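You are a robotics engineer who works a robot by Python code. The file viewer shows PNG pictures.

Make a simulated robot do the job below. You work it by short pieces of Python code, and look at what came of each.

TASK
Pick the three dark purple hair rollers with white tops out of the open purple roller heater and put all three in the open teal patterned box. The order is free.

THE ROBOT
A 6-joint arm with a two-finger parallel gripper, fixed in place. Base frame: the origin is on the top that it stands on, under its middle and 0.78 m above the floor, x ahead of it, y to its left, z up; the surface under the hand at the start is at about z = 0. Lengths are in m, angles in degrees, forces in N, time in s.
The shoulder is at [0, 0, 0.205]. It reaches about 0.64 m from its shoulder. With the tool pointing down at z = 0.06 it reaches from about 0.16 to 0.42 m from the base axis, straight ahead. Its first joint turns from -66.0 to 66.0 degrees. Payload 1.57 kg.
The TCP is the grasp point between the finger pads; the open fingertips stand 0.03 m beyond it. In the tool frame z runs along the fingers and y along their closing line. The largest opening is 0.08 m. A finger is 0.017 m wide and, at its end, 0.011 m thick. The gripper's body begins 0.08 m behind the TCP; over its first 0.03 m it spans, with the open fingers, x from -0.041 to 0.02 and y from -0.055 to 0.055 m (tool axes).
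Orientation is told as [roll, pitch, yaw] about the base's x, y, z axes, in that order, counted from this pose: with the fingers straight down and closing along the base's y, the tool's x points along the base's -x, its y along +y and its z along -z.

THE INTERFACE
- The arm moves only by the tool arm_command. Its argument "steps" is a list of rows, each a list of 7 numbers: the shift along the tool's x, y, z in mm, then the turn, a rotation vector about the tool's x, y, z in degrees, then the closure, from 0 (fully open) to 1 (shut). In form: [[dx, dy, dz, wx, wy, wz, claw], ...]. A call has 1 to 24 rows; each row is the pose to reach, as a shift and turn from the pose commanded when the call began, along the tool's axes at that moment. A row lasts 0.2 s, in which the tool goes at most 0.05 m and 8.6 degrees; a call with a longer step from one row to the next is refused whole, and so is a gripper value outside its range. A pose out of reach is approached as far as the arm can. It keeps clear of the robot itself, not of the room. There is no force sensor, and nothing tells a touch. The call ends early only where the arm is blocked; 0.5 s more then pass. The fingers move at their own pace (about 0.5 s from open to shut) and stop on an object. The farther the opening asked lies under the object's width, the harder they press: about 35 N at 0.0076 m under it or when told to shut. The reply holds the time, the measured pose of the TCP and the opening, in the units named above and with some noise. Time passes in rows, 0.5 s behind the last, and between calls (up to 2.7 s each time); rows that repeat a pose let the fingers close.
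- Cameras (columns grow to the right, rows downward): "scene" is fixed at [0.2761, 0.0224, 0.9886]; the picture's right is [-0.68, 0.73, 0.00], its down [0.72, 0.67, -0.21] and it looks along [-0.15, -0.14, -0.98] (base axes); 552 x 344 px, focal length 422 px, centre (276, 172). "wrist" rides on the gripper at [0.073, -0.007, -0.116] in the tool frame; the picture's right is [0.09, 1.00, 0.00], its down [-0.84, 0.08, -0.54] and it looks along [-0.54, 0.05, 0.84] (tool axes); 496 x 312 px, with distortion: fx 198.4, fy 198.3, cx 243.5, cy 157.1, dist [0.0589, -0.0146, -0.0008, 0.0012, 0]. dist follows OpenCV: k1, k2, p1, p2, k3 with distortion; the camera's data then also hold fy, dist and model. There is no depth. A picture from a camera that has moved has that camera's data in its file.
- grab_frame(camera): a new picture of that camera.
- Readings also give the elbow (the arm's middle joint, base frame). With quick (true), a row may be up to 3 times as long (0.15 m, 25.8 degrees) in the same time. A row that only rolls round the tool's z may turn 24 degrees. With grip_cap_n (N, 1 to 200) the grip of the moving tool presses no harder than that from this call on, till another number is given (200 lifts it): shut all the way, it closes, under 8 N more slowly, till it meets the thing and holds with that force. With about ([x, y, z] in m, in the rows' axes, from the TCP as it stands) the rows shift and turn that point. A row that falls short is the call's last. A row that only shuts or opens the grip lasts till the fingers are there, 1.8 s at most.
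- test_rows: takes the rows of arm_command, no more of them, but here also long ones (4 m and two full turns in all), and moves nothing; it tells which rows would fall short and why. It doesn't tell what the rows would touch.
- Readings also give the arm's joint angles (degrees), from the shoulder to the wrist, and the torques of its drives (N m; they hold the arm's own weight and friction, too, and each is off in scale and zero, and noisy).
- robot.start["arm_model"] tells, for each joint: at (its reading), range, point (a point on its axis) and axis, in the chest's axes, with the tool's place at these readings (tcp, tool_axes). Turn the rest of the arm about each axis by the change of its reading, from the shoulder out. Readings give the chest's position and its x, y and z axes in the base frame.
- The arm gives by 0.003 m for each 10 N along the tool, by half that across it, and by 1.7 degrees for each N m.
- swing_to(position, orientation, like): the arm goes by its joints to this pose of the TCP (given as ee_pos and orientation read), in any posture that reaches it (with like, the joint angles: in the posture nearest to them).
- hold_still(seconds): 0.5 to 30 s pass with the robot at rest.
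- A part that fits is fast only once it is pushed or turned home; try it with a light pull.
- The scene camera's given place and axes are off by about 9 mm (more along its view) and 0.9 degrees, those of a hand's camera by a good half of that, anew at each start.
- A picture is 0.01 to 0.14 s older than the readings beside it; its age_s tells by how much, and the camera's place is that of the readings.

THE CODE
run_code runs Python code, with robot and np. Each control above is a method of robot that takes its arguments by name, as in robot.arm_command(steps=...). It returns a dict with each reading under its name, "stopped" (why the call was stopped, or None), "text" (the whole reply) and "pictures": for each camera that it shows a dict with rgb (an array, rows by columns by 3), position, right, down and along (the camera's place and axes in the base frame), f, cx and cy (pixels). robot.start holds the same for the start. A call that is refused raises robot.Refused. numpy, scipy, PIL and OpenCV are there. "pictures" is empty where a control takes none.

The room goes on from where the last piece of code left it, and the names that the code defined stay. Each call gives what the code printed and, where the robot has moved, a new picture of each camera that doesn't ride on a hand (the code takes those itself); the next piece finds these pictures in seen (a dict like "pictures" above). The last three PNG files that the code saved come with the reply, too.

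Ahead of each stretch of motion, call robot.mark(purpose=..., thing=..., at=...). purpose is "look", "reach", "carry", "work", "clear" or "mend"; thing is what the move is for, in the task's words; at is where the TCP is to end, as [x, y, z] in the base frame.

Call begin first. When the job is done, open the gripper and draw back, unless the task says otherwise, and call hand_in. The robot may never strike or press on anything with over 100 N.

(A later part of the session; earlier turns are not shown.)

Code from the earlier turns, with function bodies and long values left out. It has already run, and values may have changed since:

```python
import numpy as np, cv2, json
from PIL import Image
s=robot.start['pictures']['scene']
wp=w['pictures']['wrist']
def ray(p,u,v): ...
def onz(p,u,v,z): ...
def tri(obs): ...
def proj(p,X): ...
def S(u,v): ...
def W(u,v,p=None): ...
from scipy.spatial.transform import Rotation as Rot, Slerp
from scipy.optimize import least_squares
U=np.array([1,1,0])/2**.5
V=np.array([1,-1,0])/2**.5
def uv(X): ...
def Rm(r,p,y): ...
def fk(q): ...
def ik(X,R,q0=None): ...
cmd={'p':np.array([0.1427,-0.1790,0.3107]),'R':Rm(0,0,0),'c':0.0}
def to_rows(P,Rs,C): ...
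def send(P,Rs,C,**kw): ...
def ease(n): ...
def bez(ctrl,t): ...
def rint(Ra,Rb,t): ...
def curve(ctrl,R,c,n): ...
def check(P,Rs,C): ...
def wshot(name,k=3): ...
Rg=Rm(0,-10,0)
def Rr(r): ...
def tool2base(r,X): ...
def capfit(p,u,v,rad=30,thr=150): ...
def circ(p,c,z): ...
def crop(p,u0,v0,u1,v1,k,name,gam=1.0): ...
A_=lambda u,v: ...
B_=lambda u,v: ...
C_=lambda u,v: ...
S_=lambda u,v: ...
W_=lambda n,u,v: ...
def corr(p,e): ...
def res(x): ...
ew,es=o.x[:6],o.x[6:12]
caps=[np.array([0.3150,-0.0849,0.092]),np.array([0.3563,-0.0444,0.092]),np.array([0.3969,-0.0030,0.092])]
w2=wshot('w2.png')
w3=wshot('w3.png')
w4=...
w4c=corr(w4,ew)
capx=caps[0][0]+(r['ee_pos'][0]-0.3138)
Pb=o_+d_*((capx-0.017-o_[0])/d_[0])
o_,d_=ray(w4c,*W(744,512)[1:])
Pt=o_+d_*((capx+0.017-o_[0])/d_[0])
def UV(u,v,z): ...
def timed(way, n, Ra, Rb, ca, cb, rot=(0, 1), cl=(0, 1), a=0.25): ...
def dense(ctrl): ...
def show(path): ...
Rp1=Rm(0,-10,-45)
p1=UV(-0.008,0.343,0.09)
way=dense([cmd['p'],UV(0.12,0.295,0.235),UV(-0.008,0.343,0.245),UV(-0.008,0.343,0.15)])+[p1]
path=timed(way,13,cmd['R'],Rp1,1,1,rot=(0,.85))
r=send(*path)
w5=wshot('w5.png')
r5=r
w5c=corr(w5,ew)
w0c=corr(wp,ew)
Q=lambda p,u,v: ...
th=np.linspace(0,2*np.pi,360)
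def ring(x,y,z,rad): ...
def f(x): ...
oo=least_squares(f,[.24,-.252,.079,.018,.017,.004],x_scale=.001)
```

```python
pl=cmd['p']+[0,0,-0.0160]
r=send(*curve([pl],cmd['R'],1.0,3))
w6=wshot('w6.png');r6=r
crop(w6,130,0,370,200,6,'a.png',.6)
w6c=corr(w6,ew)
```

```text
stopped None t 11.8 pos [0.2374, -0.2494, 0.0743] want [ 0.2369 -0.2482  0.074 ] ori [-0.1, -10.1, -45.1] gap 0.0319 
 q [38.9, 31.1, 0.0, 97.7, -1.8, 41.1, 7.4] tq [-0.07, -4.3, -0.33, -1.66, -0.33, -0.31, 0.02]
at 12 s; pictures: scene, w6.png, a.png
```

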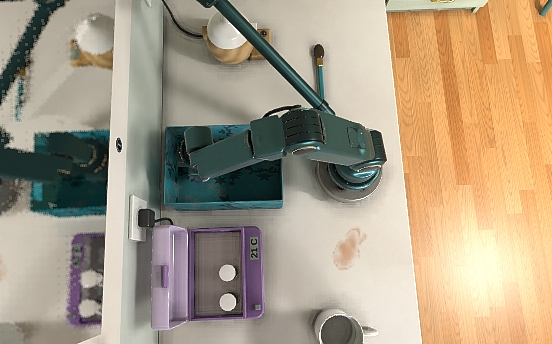

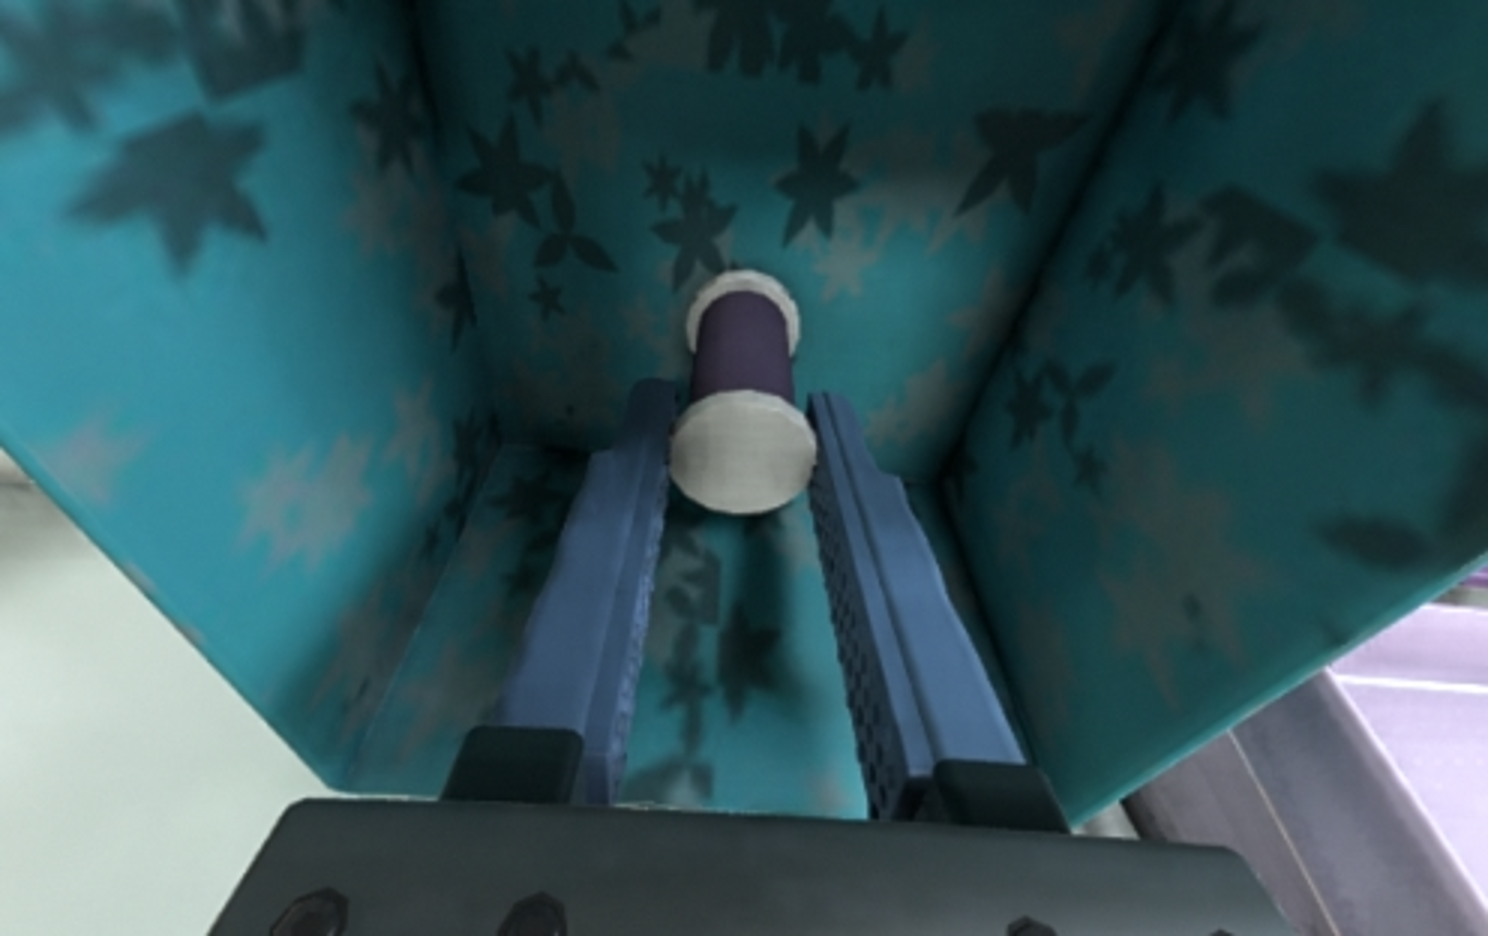

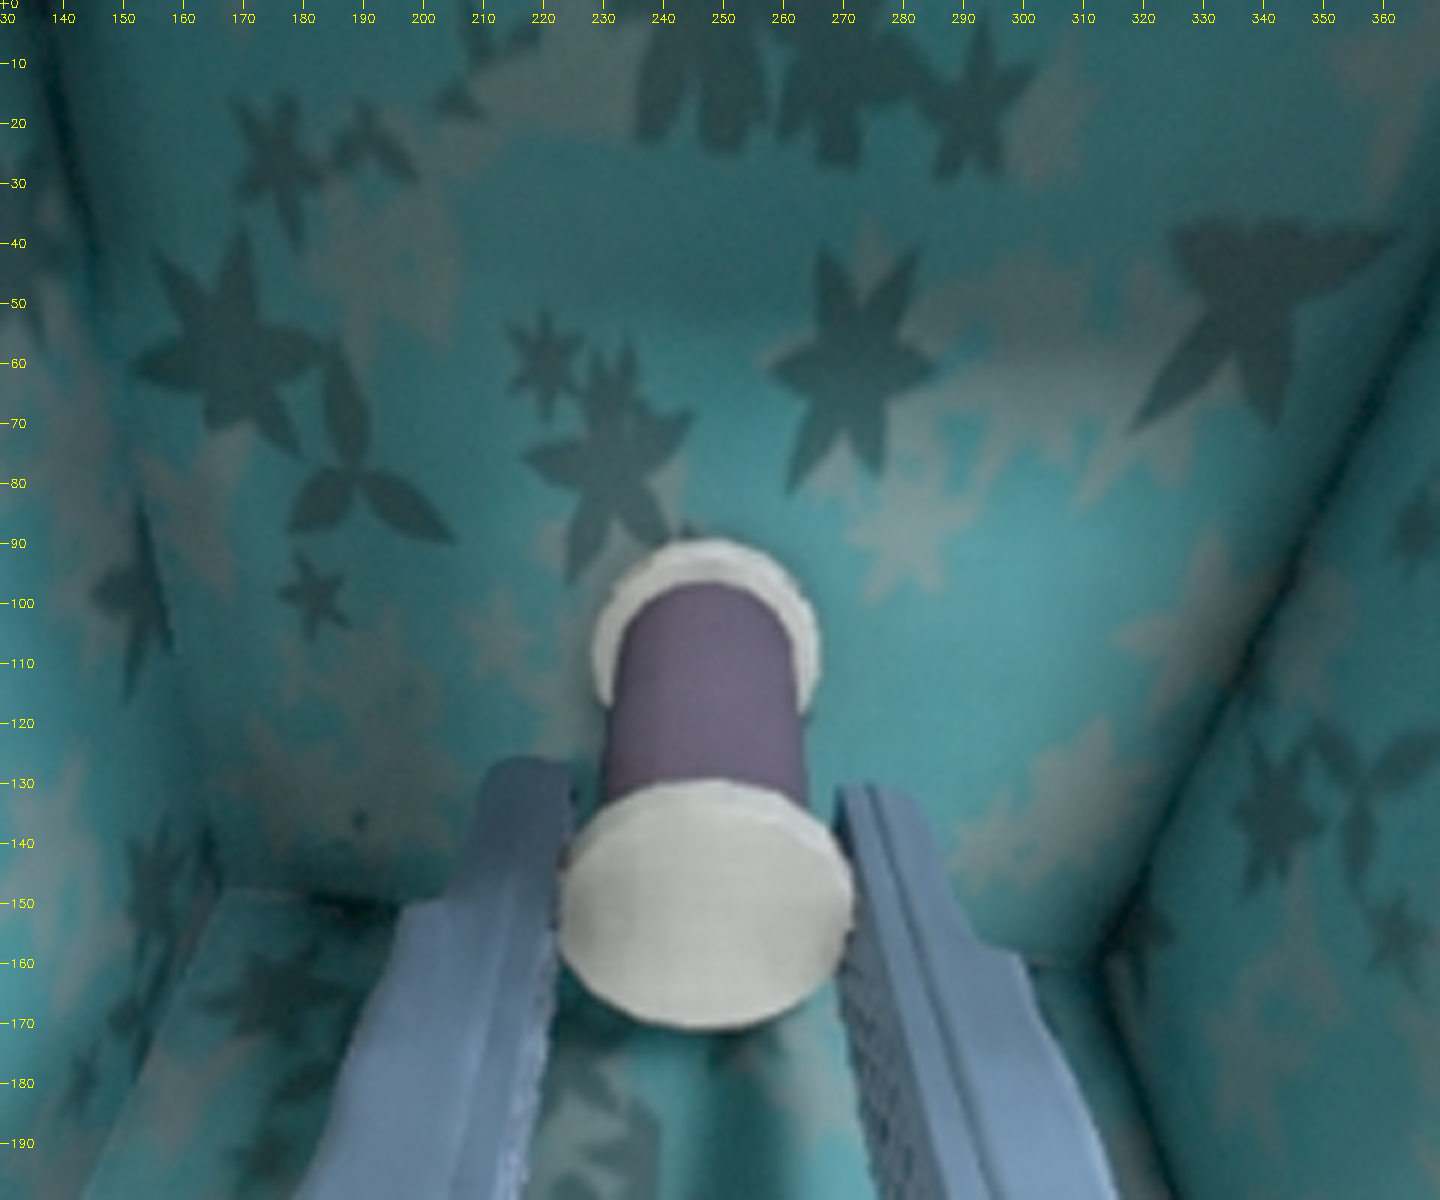

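```python
pl=cmd['p']+[0,0,-0.002]
robot.mark(purpose='clear',thing='first hair roller',at=pl.tolist())
r=send([pl,pl],[cmd['R']]*2,[1.0,0.3])
w7=wshot('w7.png');r7=r
crop(w7,130,0,370,200,6,'a.png',.6)
```

```text
stopped None t 12.5 pos [0.2365, -0.2488, 0.0726] want [ 0.2369 -0.2482  0.072 ] ori [-0.1, -10.1, -45.1] gap 0.0558 
 q [38.9, 31.4, 0.0, 97.9, -1.8, 40.6, 7.5] tq [-0.07, -4.39, -0.27, -1.68, -0.3, -0.25, 0.02]
at 13 s; pictures: scene, w7.png, a.png
```

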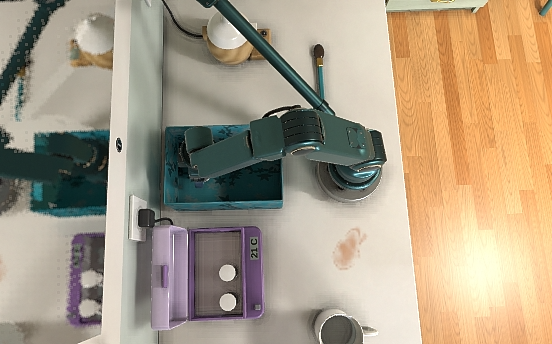

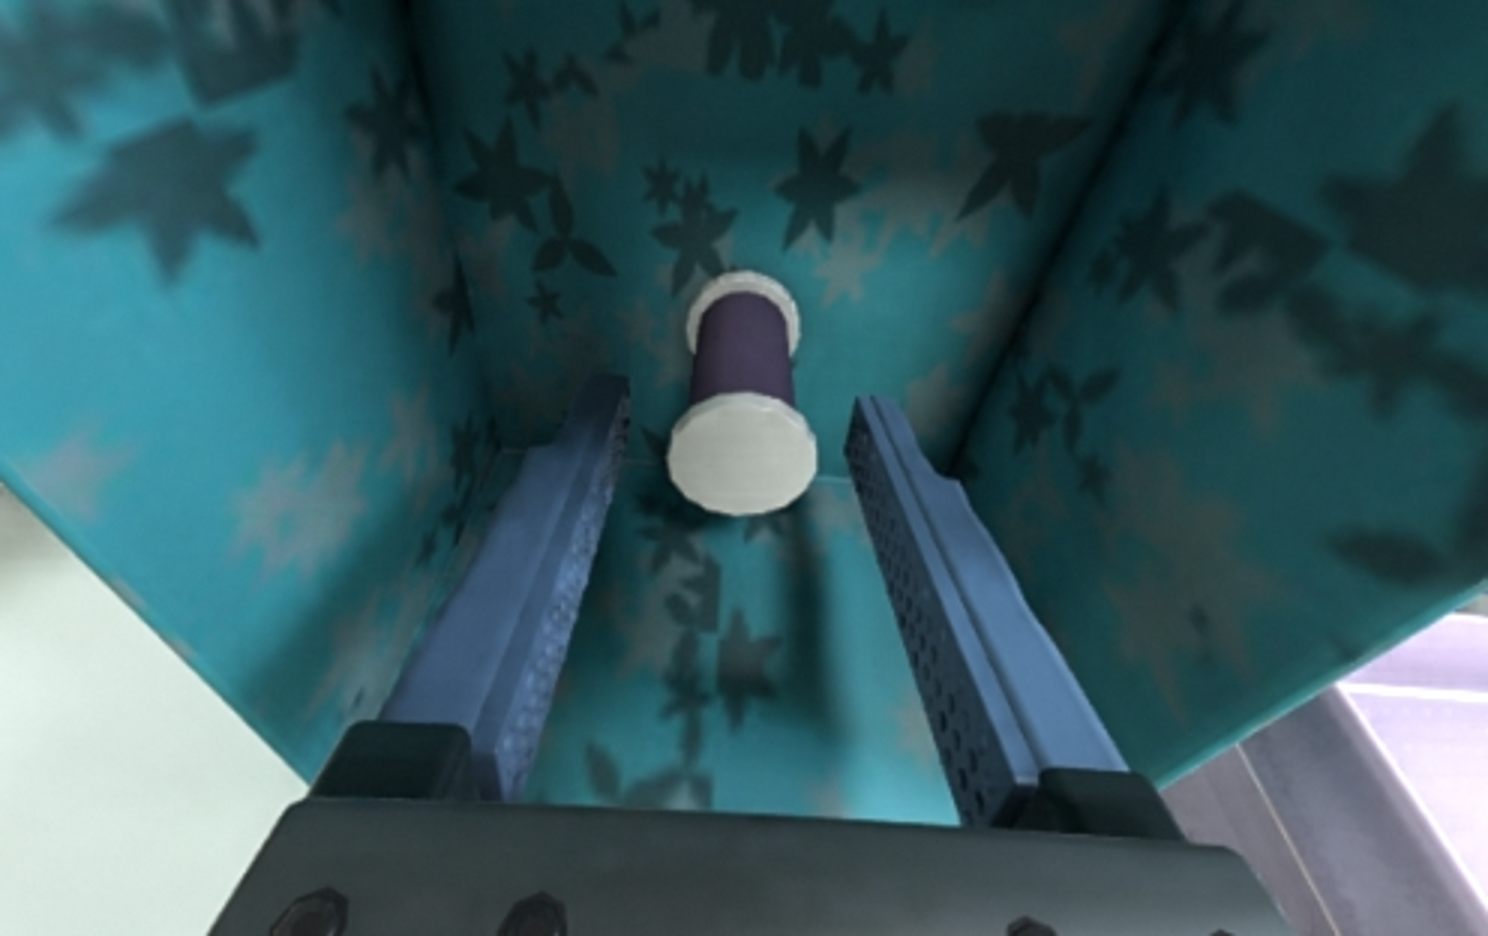

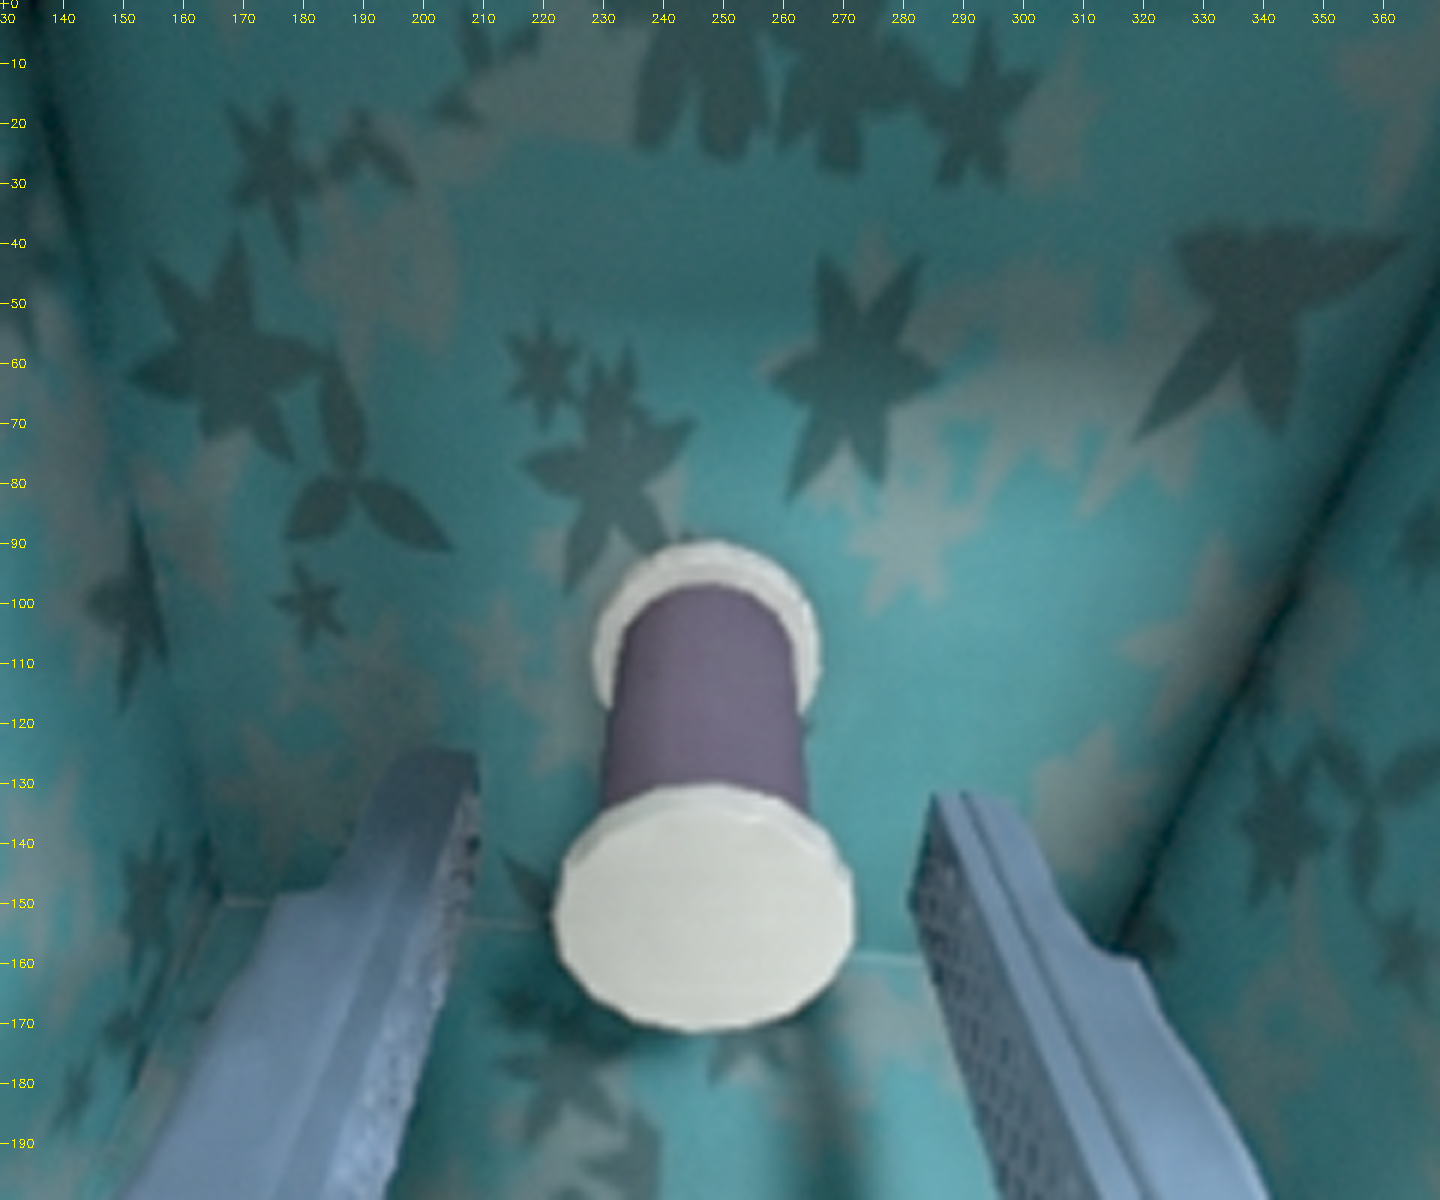

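```python
def reach_path(cap,R,n):
    g=cap-R[:,2]*0.0115
    tgt=g+[-0.0007,0.001,0.0005]
    a=cmd['p']+[0,0,0.04]; b=tgt-R[:,2]*0.04
    way=[cmd['p']]+dense([a,a+[0,0,0.11],b-R[:,2]*0.08,b])+[tgt]
    return g,timed(way,n,cmd['R'],R,cmd['c'],0.3,rot=(.15,.85),a=.2)
g2,path=reach_path(caps[1],Rg,17)
show(path)
```

```text
[-0.008   0.343   0.0764] step 4 turn 0.0 c 0.3
[-0.008   0.343   0.0893] step 13 turn 0.0 c 0.3
[-0.008   0.343   0.1107] step 21 turn 0.0 c 0.3
[-0.0033  0.3413  0.1385] step 28 turn 0.9 c 0.3
[0.0118 0.3359 0.1626] step 29 turn 3.7 c 0.3
[0.0339 0.3281 0.1797] step 29 turn 4.8 c 0.3
[0.0592 0.3193 0.1908] step 29 turn 5.6 c 0.3
[0.0861 0.3102 0.1969] step 29 turn 6.0 c 0.3
[0.1137 0.3011 0.1989] step 29 turn 6.1 c 0.3
[0.1413 0.2923 0.1967] step 29 turn 5.8 c 0.3
[0.1684 0.2842 0.1899] step 29 turn 5.2 c 0.3
[0.1934 0.2776 0.1768] step 29 turn 4.3 c 0.3
[0.2112 0.275  0.1552] step 28 turn 2.5 c 0.3
[0.2157 0.2771 0.1328] step 23 turn 0.0 c 0.3
[0.2177 0.2791 0.1167] step 16 turn 0.0 c 0.3
[0.2189 0.2803 0.107 ] step 10 turn 0.0 c 0.3
[0.2193 0.2807 0.1038] step 3 turn 0.0 c 0.3
every row is in reach
at 13 s; pictures: scene
```

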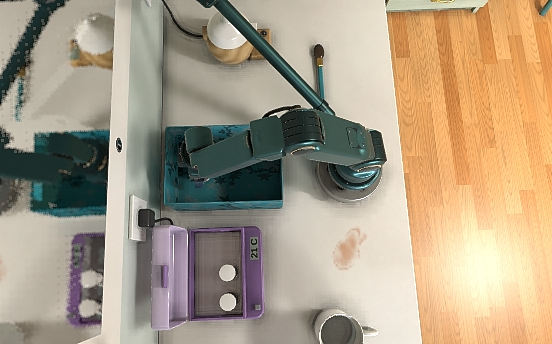

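```python
robot.mark(purpose='reach',thing='second hair roller',at=g2.tolist())
r=send(*path);print(g2)
def capcheck(name,cap):
    w=wshot(name);wc=corr(w,ew)
    px=proj(wc,cap+[0,0,.002])[0]
    x=circ(wc,capfit(w,*px,rad=45,thr=120),.094)
    print('cap',x,'in tool frame',Rr(r).T@(np.r_[x[:2],.092]-r['ee_pos']))
    return w
w8=capcheck('w8.png',caps[1])
```

```text
stopped None t 16.4 pos [0.3545, -0.0451, 0.104] want [ 0.3536 -0.0434  0.1038] ori [-0.1, -10.1, -0.1] gap 0.0558 
 q [0.8, 31.0, 0.0, 88.0, 0.0, 50.9, -0.7] tq [0.07, -4.32, -0.35, -2.17, -0.34, -0.29, 0.03]
[ 0.3543 -0.0444  0.1033]
cap [ 0.3575 -0.0438  0.017 ] in tool frame [-0.0008  0.0013  0.0123]
at 16 s; pictures: scene, w8.png
```

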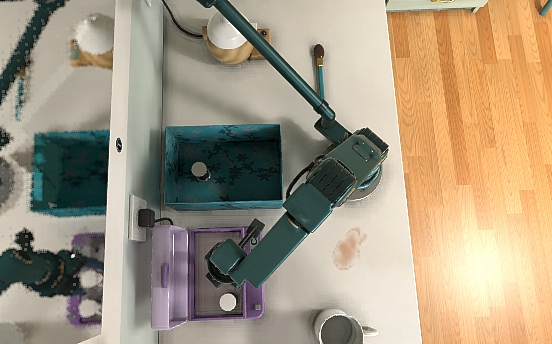

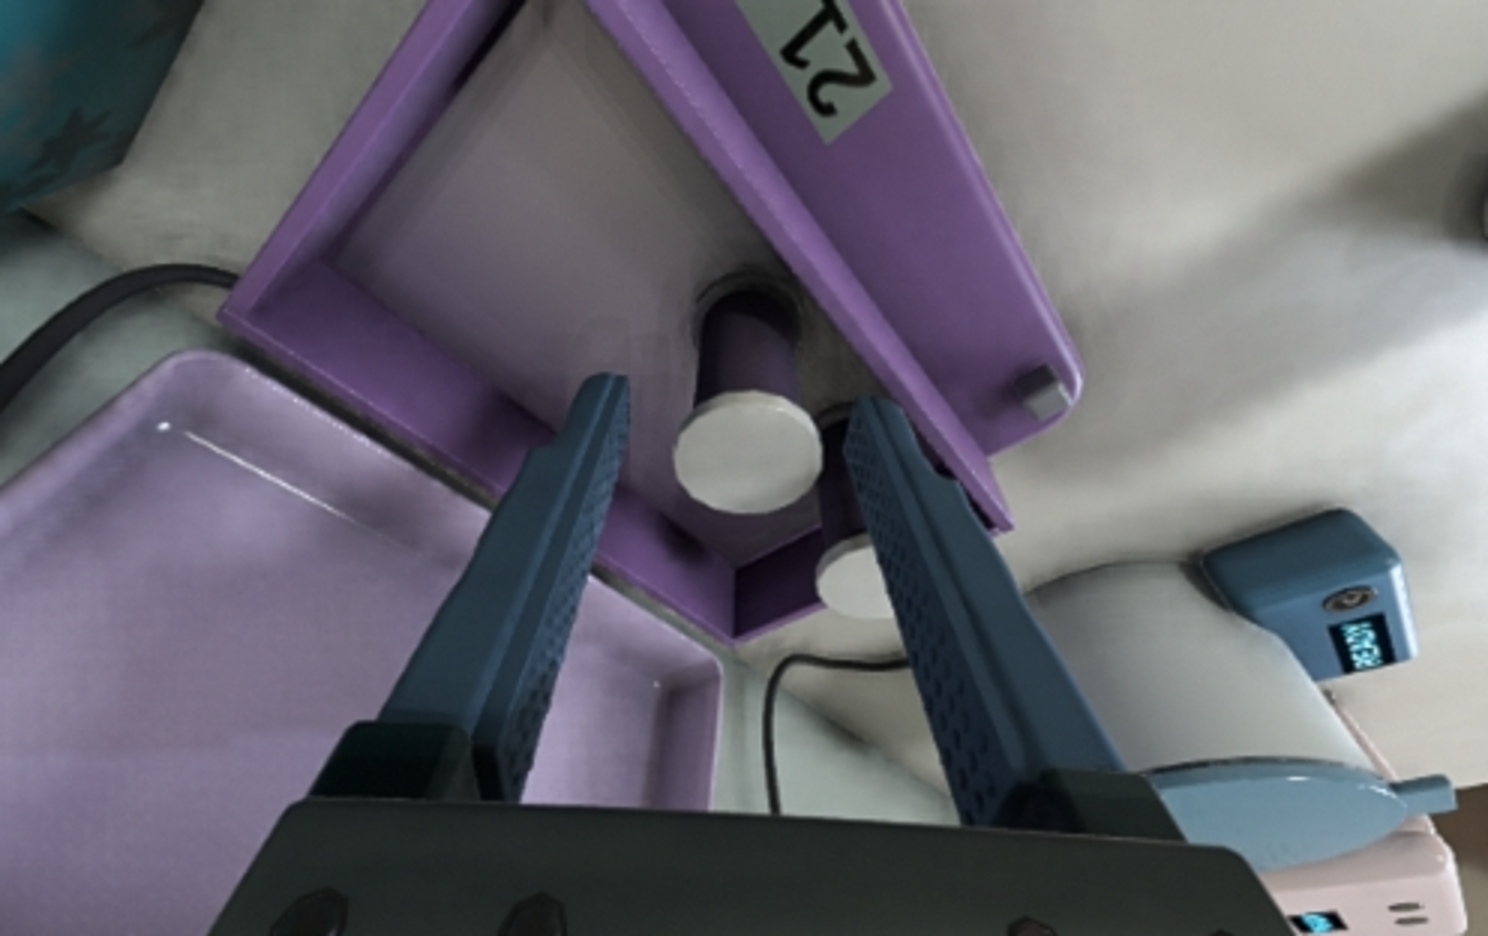

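```python
pc=cmd['p']+[0,0.001,0]
r=send([pc,pc],[cmd['R']]*2,[0.4,1.0],grip_cap_n=20)
zg=r['ee_pos'][2]
w9=wshot('w9.png')
def carry_path(v,R,n,dz=-0.0312):
    end=UV(-0.008,v,cmd['p'][2]+dz)
    a=cmd['p']+[0,0,0.045]; b=UV(-0.008,v,0.15)
    way=[cmd['p']]+dense([a,a+[0,0,0.095],b+[0,0,0.105],b])+[end]
    return end,timed(way,n,cmd['R'],R,1,1,rot=(.13,.78),a=.22)
e2,path=carry_path(0.291,Rp1,20)
show(path)
```

```text
stopped None t 17.9 pos [0.3542, -0.0446, 0.1038] want [ 0.3536 -0.0424  0.1038] ori [-0.1, -10.1, -0.1] gap 0.0319 
 q [0.6, 30.9, 0.0, 87.9, 0.0, 51.1, -0.4] tq [0.04, -4.79, -0.3, -1.96, -0.36, -0.19, 0.01]
[0.2201 0.28   0.1071] step 3 turn 0.0 c 1.0
[0.2201 0.28   0.1169] step 10 turn 0.0 c 1.0
[0.2201 0.28   0.1331] step 16 turn 0.0 c 1.0
[0.2196 0.28   0.1558] step 23 turn 0.0 c 1.0
[0.2094 0.2805 0.1816] step 28 turn 2.5 c 1.0
[0.1888 0.2815 0.201 ] step 28 turn 4.0 c 1.0
[0.1635 0.2827 0.2138] step 28 turn 4.9 c 1.0
[0.1361 0.2841 0.2212] step 28 turn 5.5 c 1.0
[0.1078 0.2854 0.2243] step 28 turn 5.7 c 1.0
[0.0794 0.2868 0.2233] step 28 turn 5.7 c 1.0
[0.0516 0.2881 0.2176] step 28 turn 5.4 c 1.0
[0.0256 0.2894 0.2062] step 28 turn 4.8 c 1.0
[0.0043 0.2904 0.1875] step 28 turn 4.0 c 1.0
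[-0.007   0.2909  0.1617] step 28 turn 2.4 c 1.0
[-0.008   0.291   0.1346] step 27 turn 0.0 c 1.0
[-0.008   0.291   0.1123] step 22 turn 0.0 c 1.0
[-0.008   0.291   0.0949] step 17 turn 0.0 c 1.0
[-0.008   0.291   0.0825] step 12 turn 0.0 c 1.0
[-0.008   0.291   0.0751] step 7 turn 0.0 c 1.0
[-0.008   0.291   0.0726] step 2 turn 0.0 c 1.0
every row is in reach
at 18 s; pictures: scene, w9.png
```

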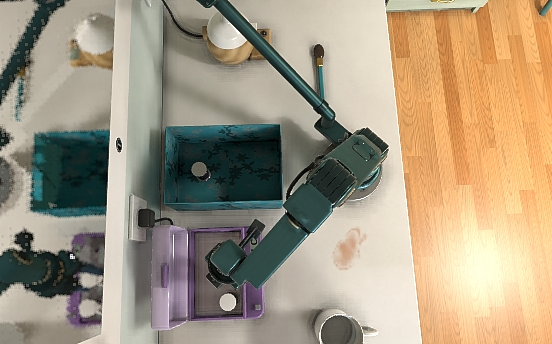

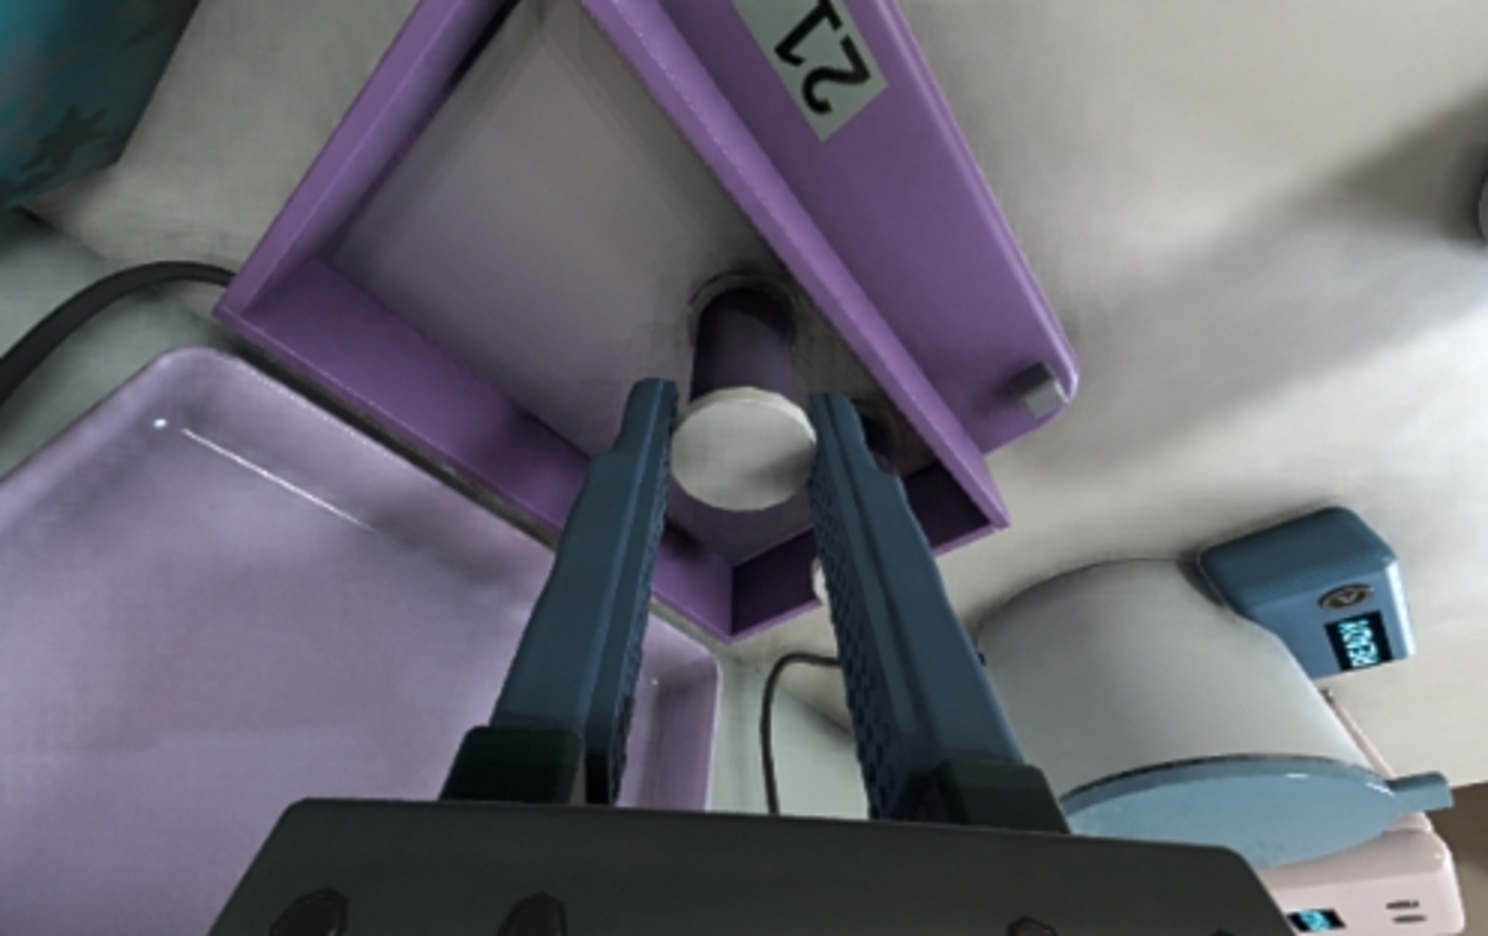

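```python
robot.mark(purpose='carry',thing='second hair roller',at=e2.tolist())
r=send(*path)
w10=wshot('w10.png')
```

```text
stopped None t 22.3 pos [0.2011, -0.2116, 0.0726] want [ 0.2001 -0.2114  0.0726] ori [0.0, -10.4, -45.0] gap 0.0001 
 q [37.9, 20.3, 0.0, 117.2, -2.0, 32.2, 8.7] tq [-0.15, -3.25, -0.28, -1.39, -0.3, -0.28, 0.05]
at 22 s; pictures: scene, w10.png
```

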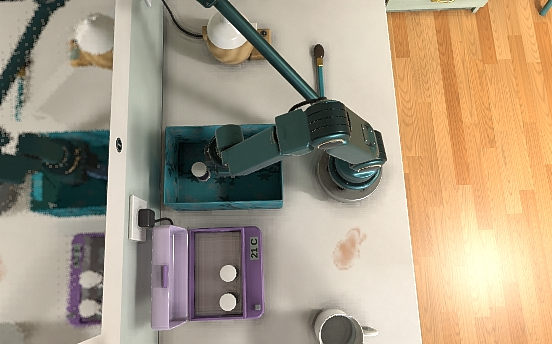

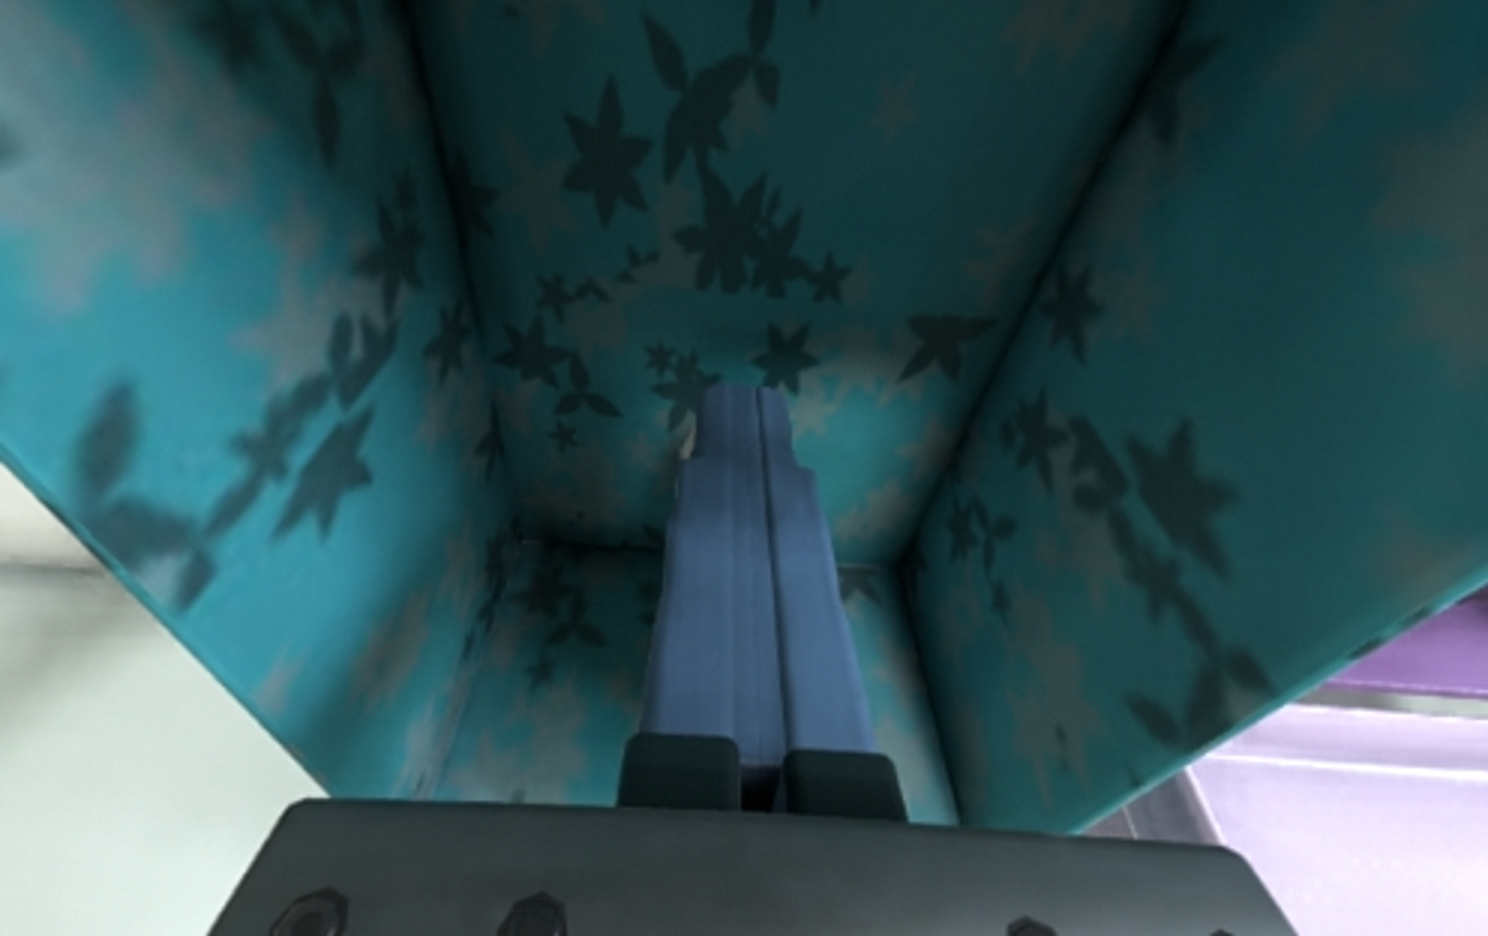

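```python
s2=robot.grab_frame(camera='scene')['pictures']['scene']
a=np.hstack([s['rgb'][215:335,145:275],s2['rgb'][215:335,145:275]])
Image.fromarray(a).resize((260*6,120*6),Image.BICUBIC).save('a.png')
sc=corr(s,es);s2c=corr(s2,es)
for u_,v_ in ((227,272.4),(227.4,301.6)):
    print(circ(sc,capfit(s,u_,v_,rad=14,thr=170),.094),circ(s2c,capfit(s2,u_,v_,rad=14,thr=170),.094))
a=np.hstack([(255*(p['rgb'][75:185,205:295]/255.)**.55).astype(np.uint8) for p in (w3,w9)])
Image.fromarray(a).resize((180*8,110*8),Image.BICUBIC).save('b.png')
a=np.hstack([(255*(p['rgb'][75:215,205:315]/255.)**.5).astype(np.uint8) for p in (w2,w8)])
Image.fromarray(a).resize((220*7,140*7),Image.BICUBIC).save('c.png')
print(r['text'])
```

```text
[ 0.3558 -0.0443  0.0162] [ 0.3551 -0.0423  0.0164]
[ 0.3966 -0.003   0.0164] [ 0.3966 -0.003   0.0164]
time_s: 22.3
ee_pos: [0.2011, -0.2116, 0.0726]
orientation: [0.0, -10.4, -45.0]
finger_gap: 0.0001
joint angles: [37.9, 20.3, 0.0, 117.2, -2.0, 32.2, 8.7]
joint torques: [-0.15, -3.25, -0.28, -1.39, -0.3, -0.28, 0.05]
elbow: [0.0798, -0.0629, 0.4116]
joints allow a turn about the tool's z of: [160.0, -180.0]
chest position: [0.0007, 0.0006, 0.2052]
chest axes: [[1.0, 0.0, 0.0], [0.0, 1.0, 0.0], [0.0, 0.0, 1.0]]
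at 22 s; pictures: a.png, b.png, c.png
```

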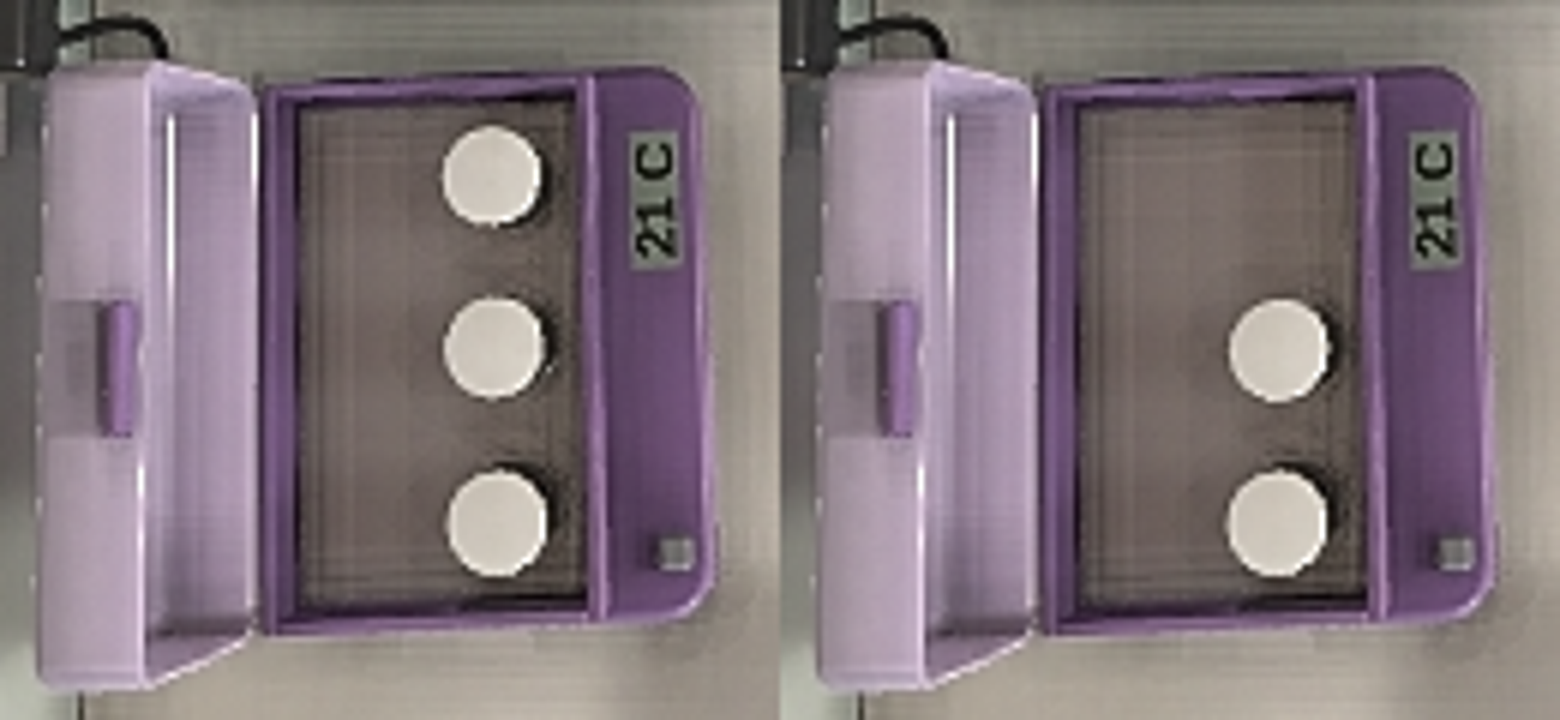

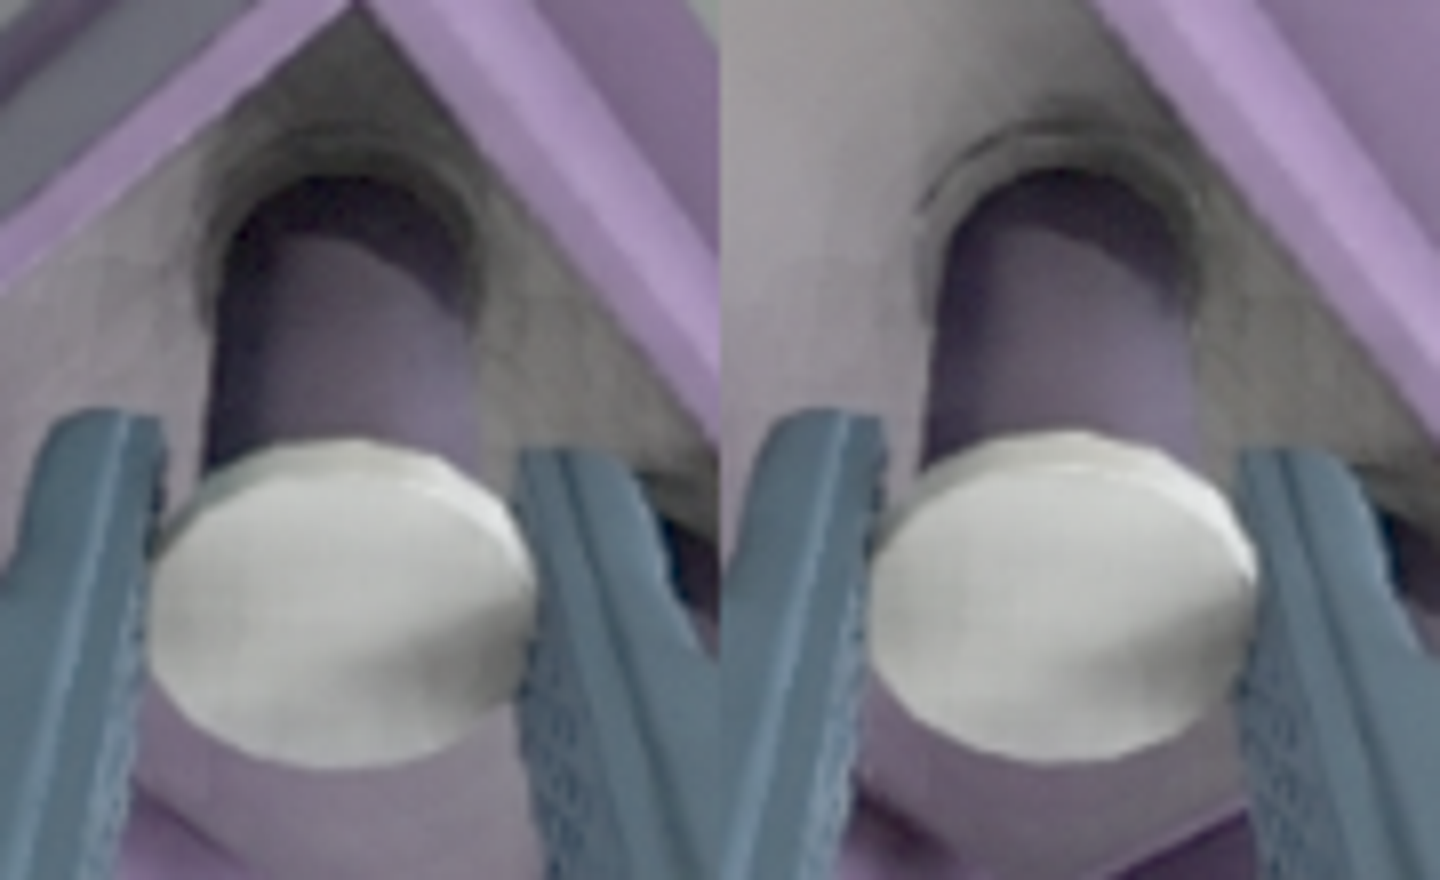

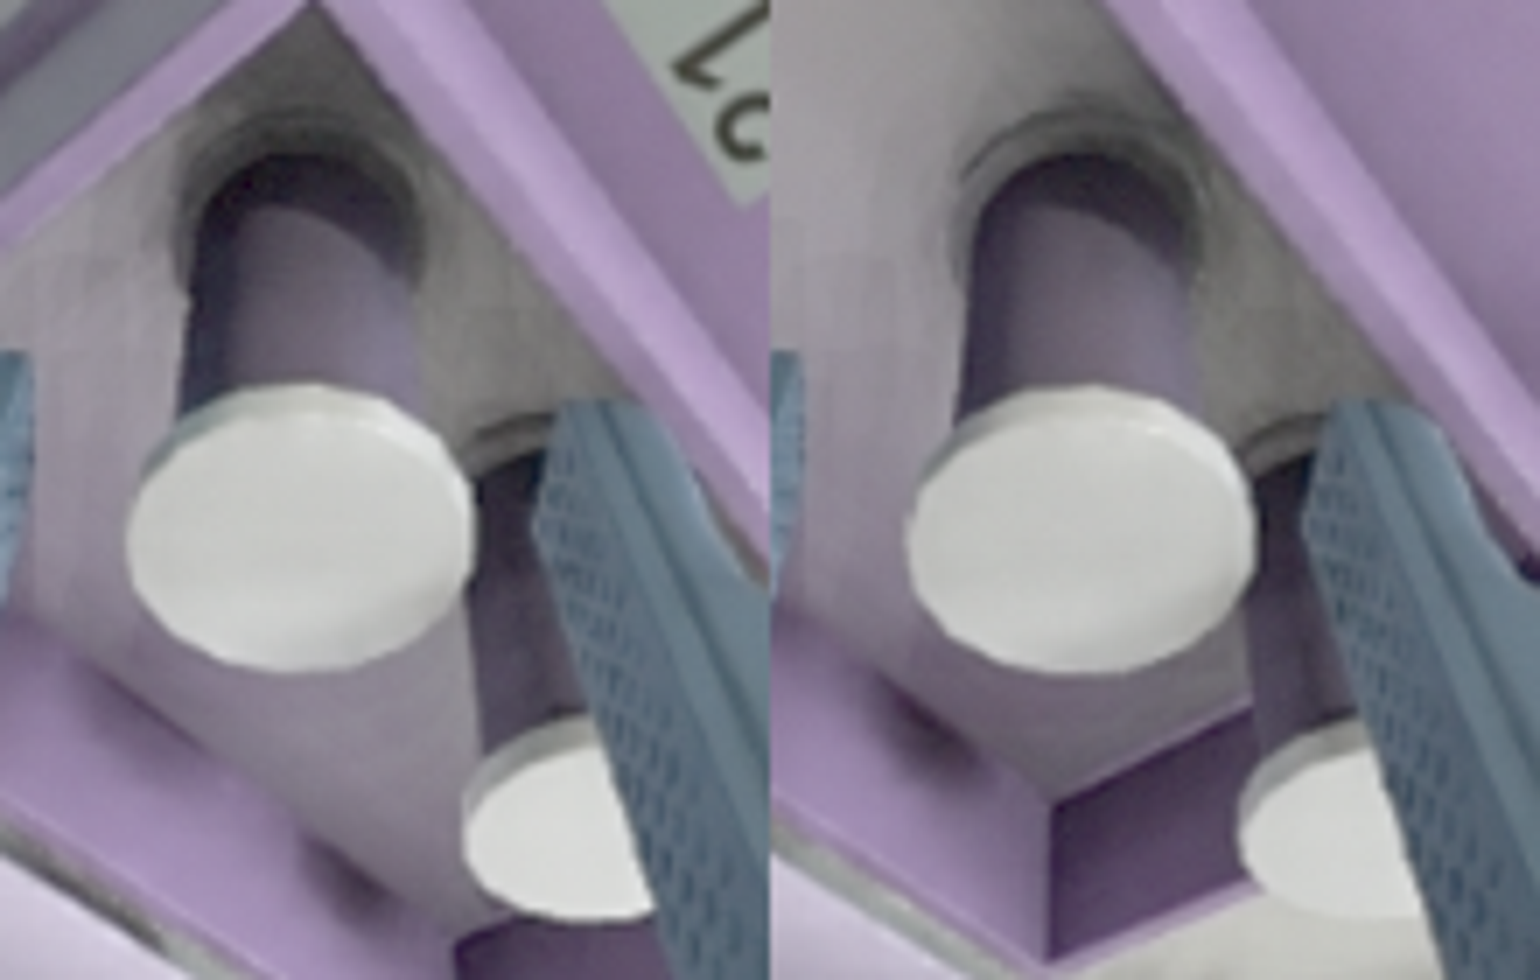

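```python
def reach_path(cap,R,n,depth=0.0095):
    g=cap-R[:,2]*depth
    tgt=g+[-0.0007,0.0017,0.0005]
    a=cmd['p']+[0,0,0.04]; b=tgt-R[:,2]*0.042
    way=[cmd['p']]+dense([a,a+[0,0,0.11],b-R[:,2]*0.08,b])+[tgt]
    return g,timed(way,n,cmd['R'],R,cmd['c'],0.3,rot=(.15,.85),cl=(.1,.65),a=.2)
caps[1]=np.array([0.3562,-0.0422,0.092])
g2,path=reach_path(caps[1],Rg,16)
show(path)
robot.mark(purpose='mend',thing='second hair roller',at=g2.tolist())
r=send(*path);print(g2)
w11=capcheck('w11.png',caps[1])
```

```text
[-0.008   0.291   0.0775] step 5 turn 0.0 c 1.0
[-0.008   0.291   0.0919] step 14 turn 0.0 c 1.0
[-0.0079  0.291   0.1158] step 24 turn 0.0 c 0.99
[-0.0007  0.2901  0.145 ] step 30 turn 1.7 c 0.91
[0.0179 0.2878 0.1688] step 30 turn 4.3 c 0.8
[0.0435 0.2848 0.185 ] step 30 turn 5.4 c 0.68
[0.0723 0.2816 0.1946] step 30 turn 6.2 c 0.55
[0.1023 0.2785 0.1988] step 30 turn 6.5 c 0.43
[0.1327 0.2756 0.1982] step 30 turn 6.4 c 0.34
[0.1625 0.2732 0.1925] step 30 turn 5.9 c 0.3
[0.1903 0.2717 0.1802] step 30 turn 4.9 c 0.3
[0.2114 0.2721 0.1587] step 30 turn 3.5 c 0.3
[0.2175 0.2748 0.1342] step 25 turn 0.2 c 0.3
[0.2198 0.2771 0.1162] step 18 turn 0.0 c 0.3
[0.2211 0.2784 0.1054] step 11 turn 0.0 c 0.3
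[0.2216 0.2788 0.1019] step 4 turn 0.0 c 0.3
every row is in reach
stopped None t 25.9 pos [0.3553, -0.0415, 0.1024] want [ 0.3539 -0.0405  0.1019] ori [-0.1, -10.2, 0.0] gap 0.0562 
 q [0.2, 31.1, 0.0, 88.4, -0.1, 50.3, 0.0] tq [-0.19, -4.41, -0.38, -1.74, -0.35, -0.28, 0.05]
[ 0.3546 -0.0422  0.1014]
cap [ 0.3568 -0.0438  0.0182] in tool frame [ 0.0004 -0.0023  0.0105]
at 26 s; pictures: scene, w11.png
```

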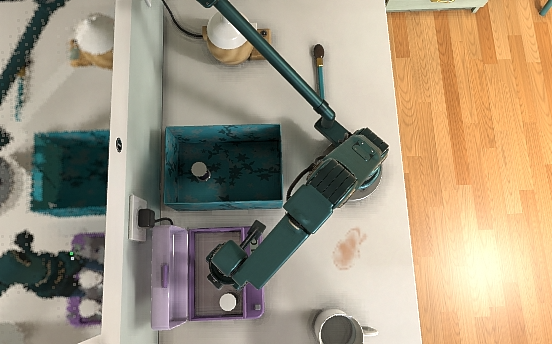

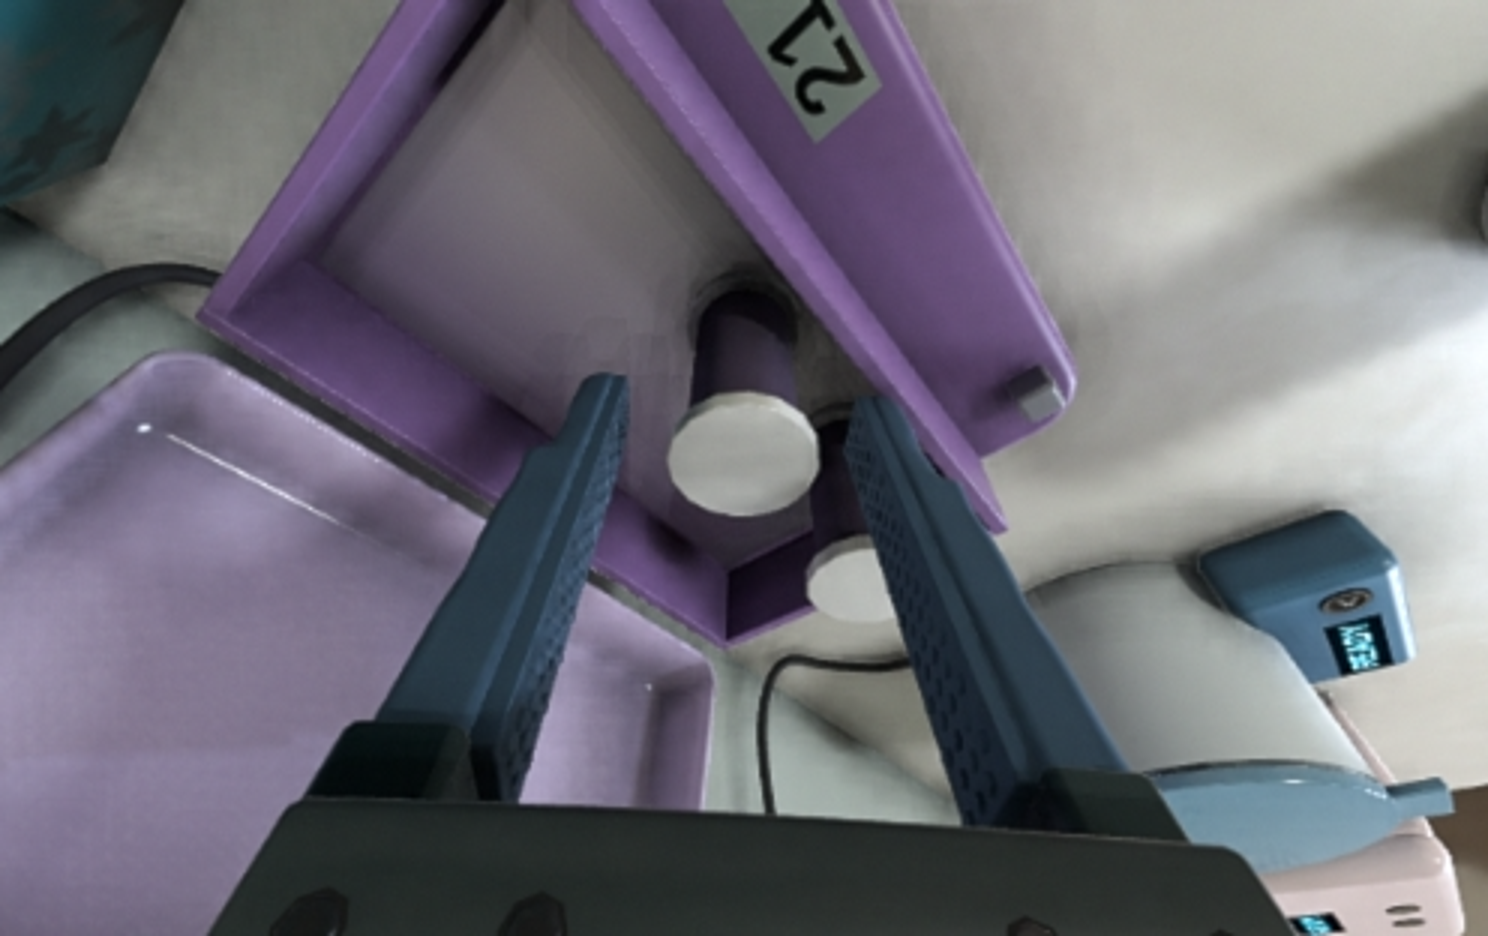

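```python
r=send([cmd['p']],[cmd['R']],[1.0],grip_cap_n=30)
zg=r['ee_pos'][2]; zc=cmd['p'][2]
if 0.024<r['finger_gap']<0.037:
    up=cmd['p']+[0,0,0.06]
    robot.mark(purpose='carry',thing='second hair roller',at=up.tolist())
    r=send(*curve([up],Rg,1.0,6))
w12=wshot('w12.png')
```

```text
stopped None t 27.0 pos [0.3553, -0.0415, 0.1023] want [ 0.3539 -0.0405  0.1019] ori [-0.1, -10.2, 0.0] gap 0.0316 
 q [0.2, 31.1, 0.0, 88.5, -0.2, 50.3, 0.0] tq [-0.03, -4.77, -0.44, -1.92, -0.33, -0.21, 0.01]
stopped None t 28.7 pos [0.3538, -0.0417, 0.1616] want [ 0.3539 -0.0405  0.1619] ori [-0.1, -10.2, 0.0] gap 0.0316 
 q [0.0, 26.7, 0.0, 77.6, -0.2, 65.5, 0.2] tq [0.12, -5.06, -0.28, -2.51, -0.36, -0.12, -0.03]
at 29 s; pictures: scene, w12.png
```

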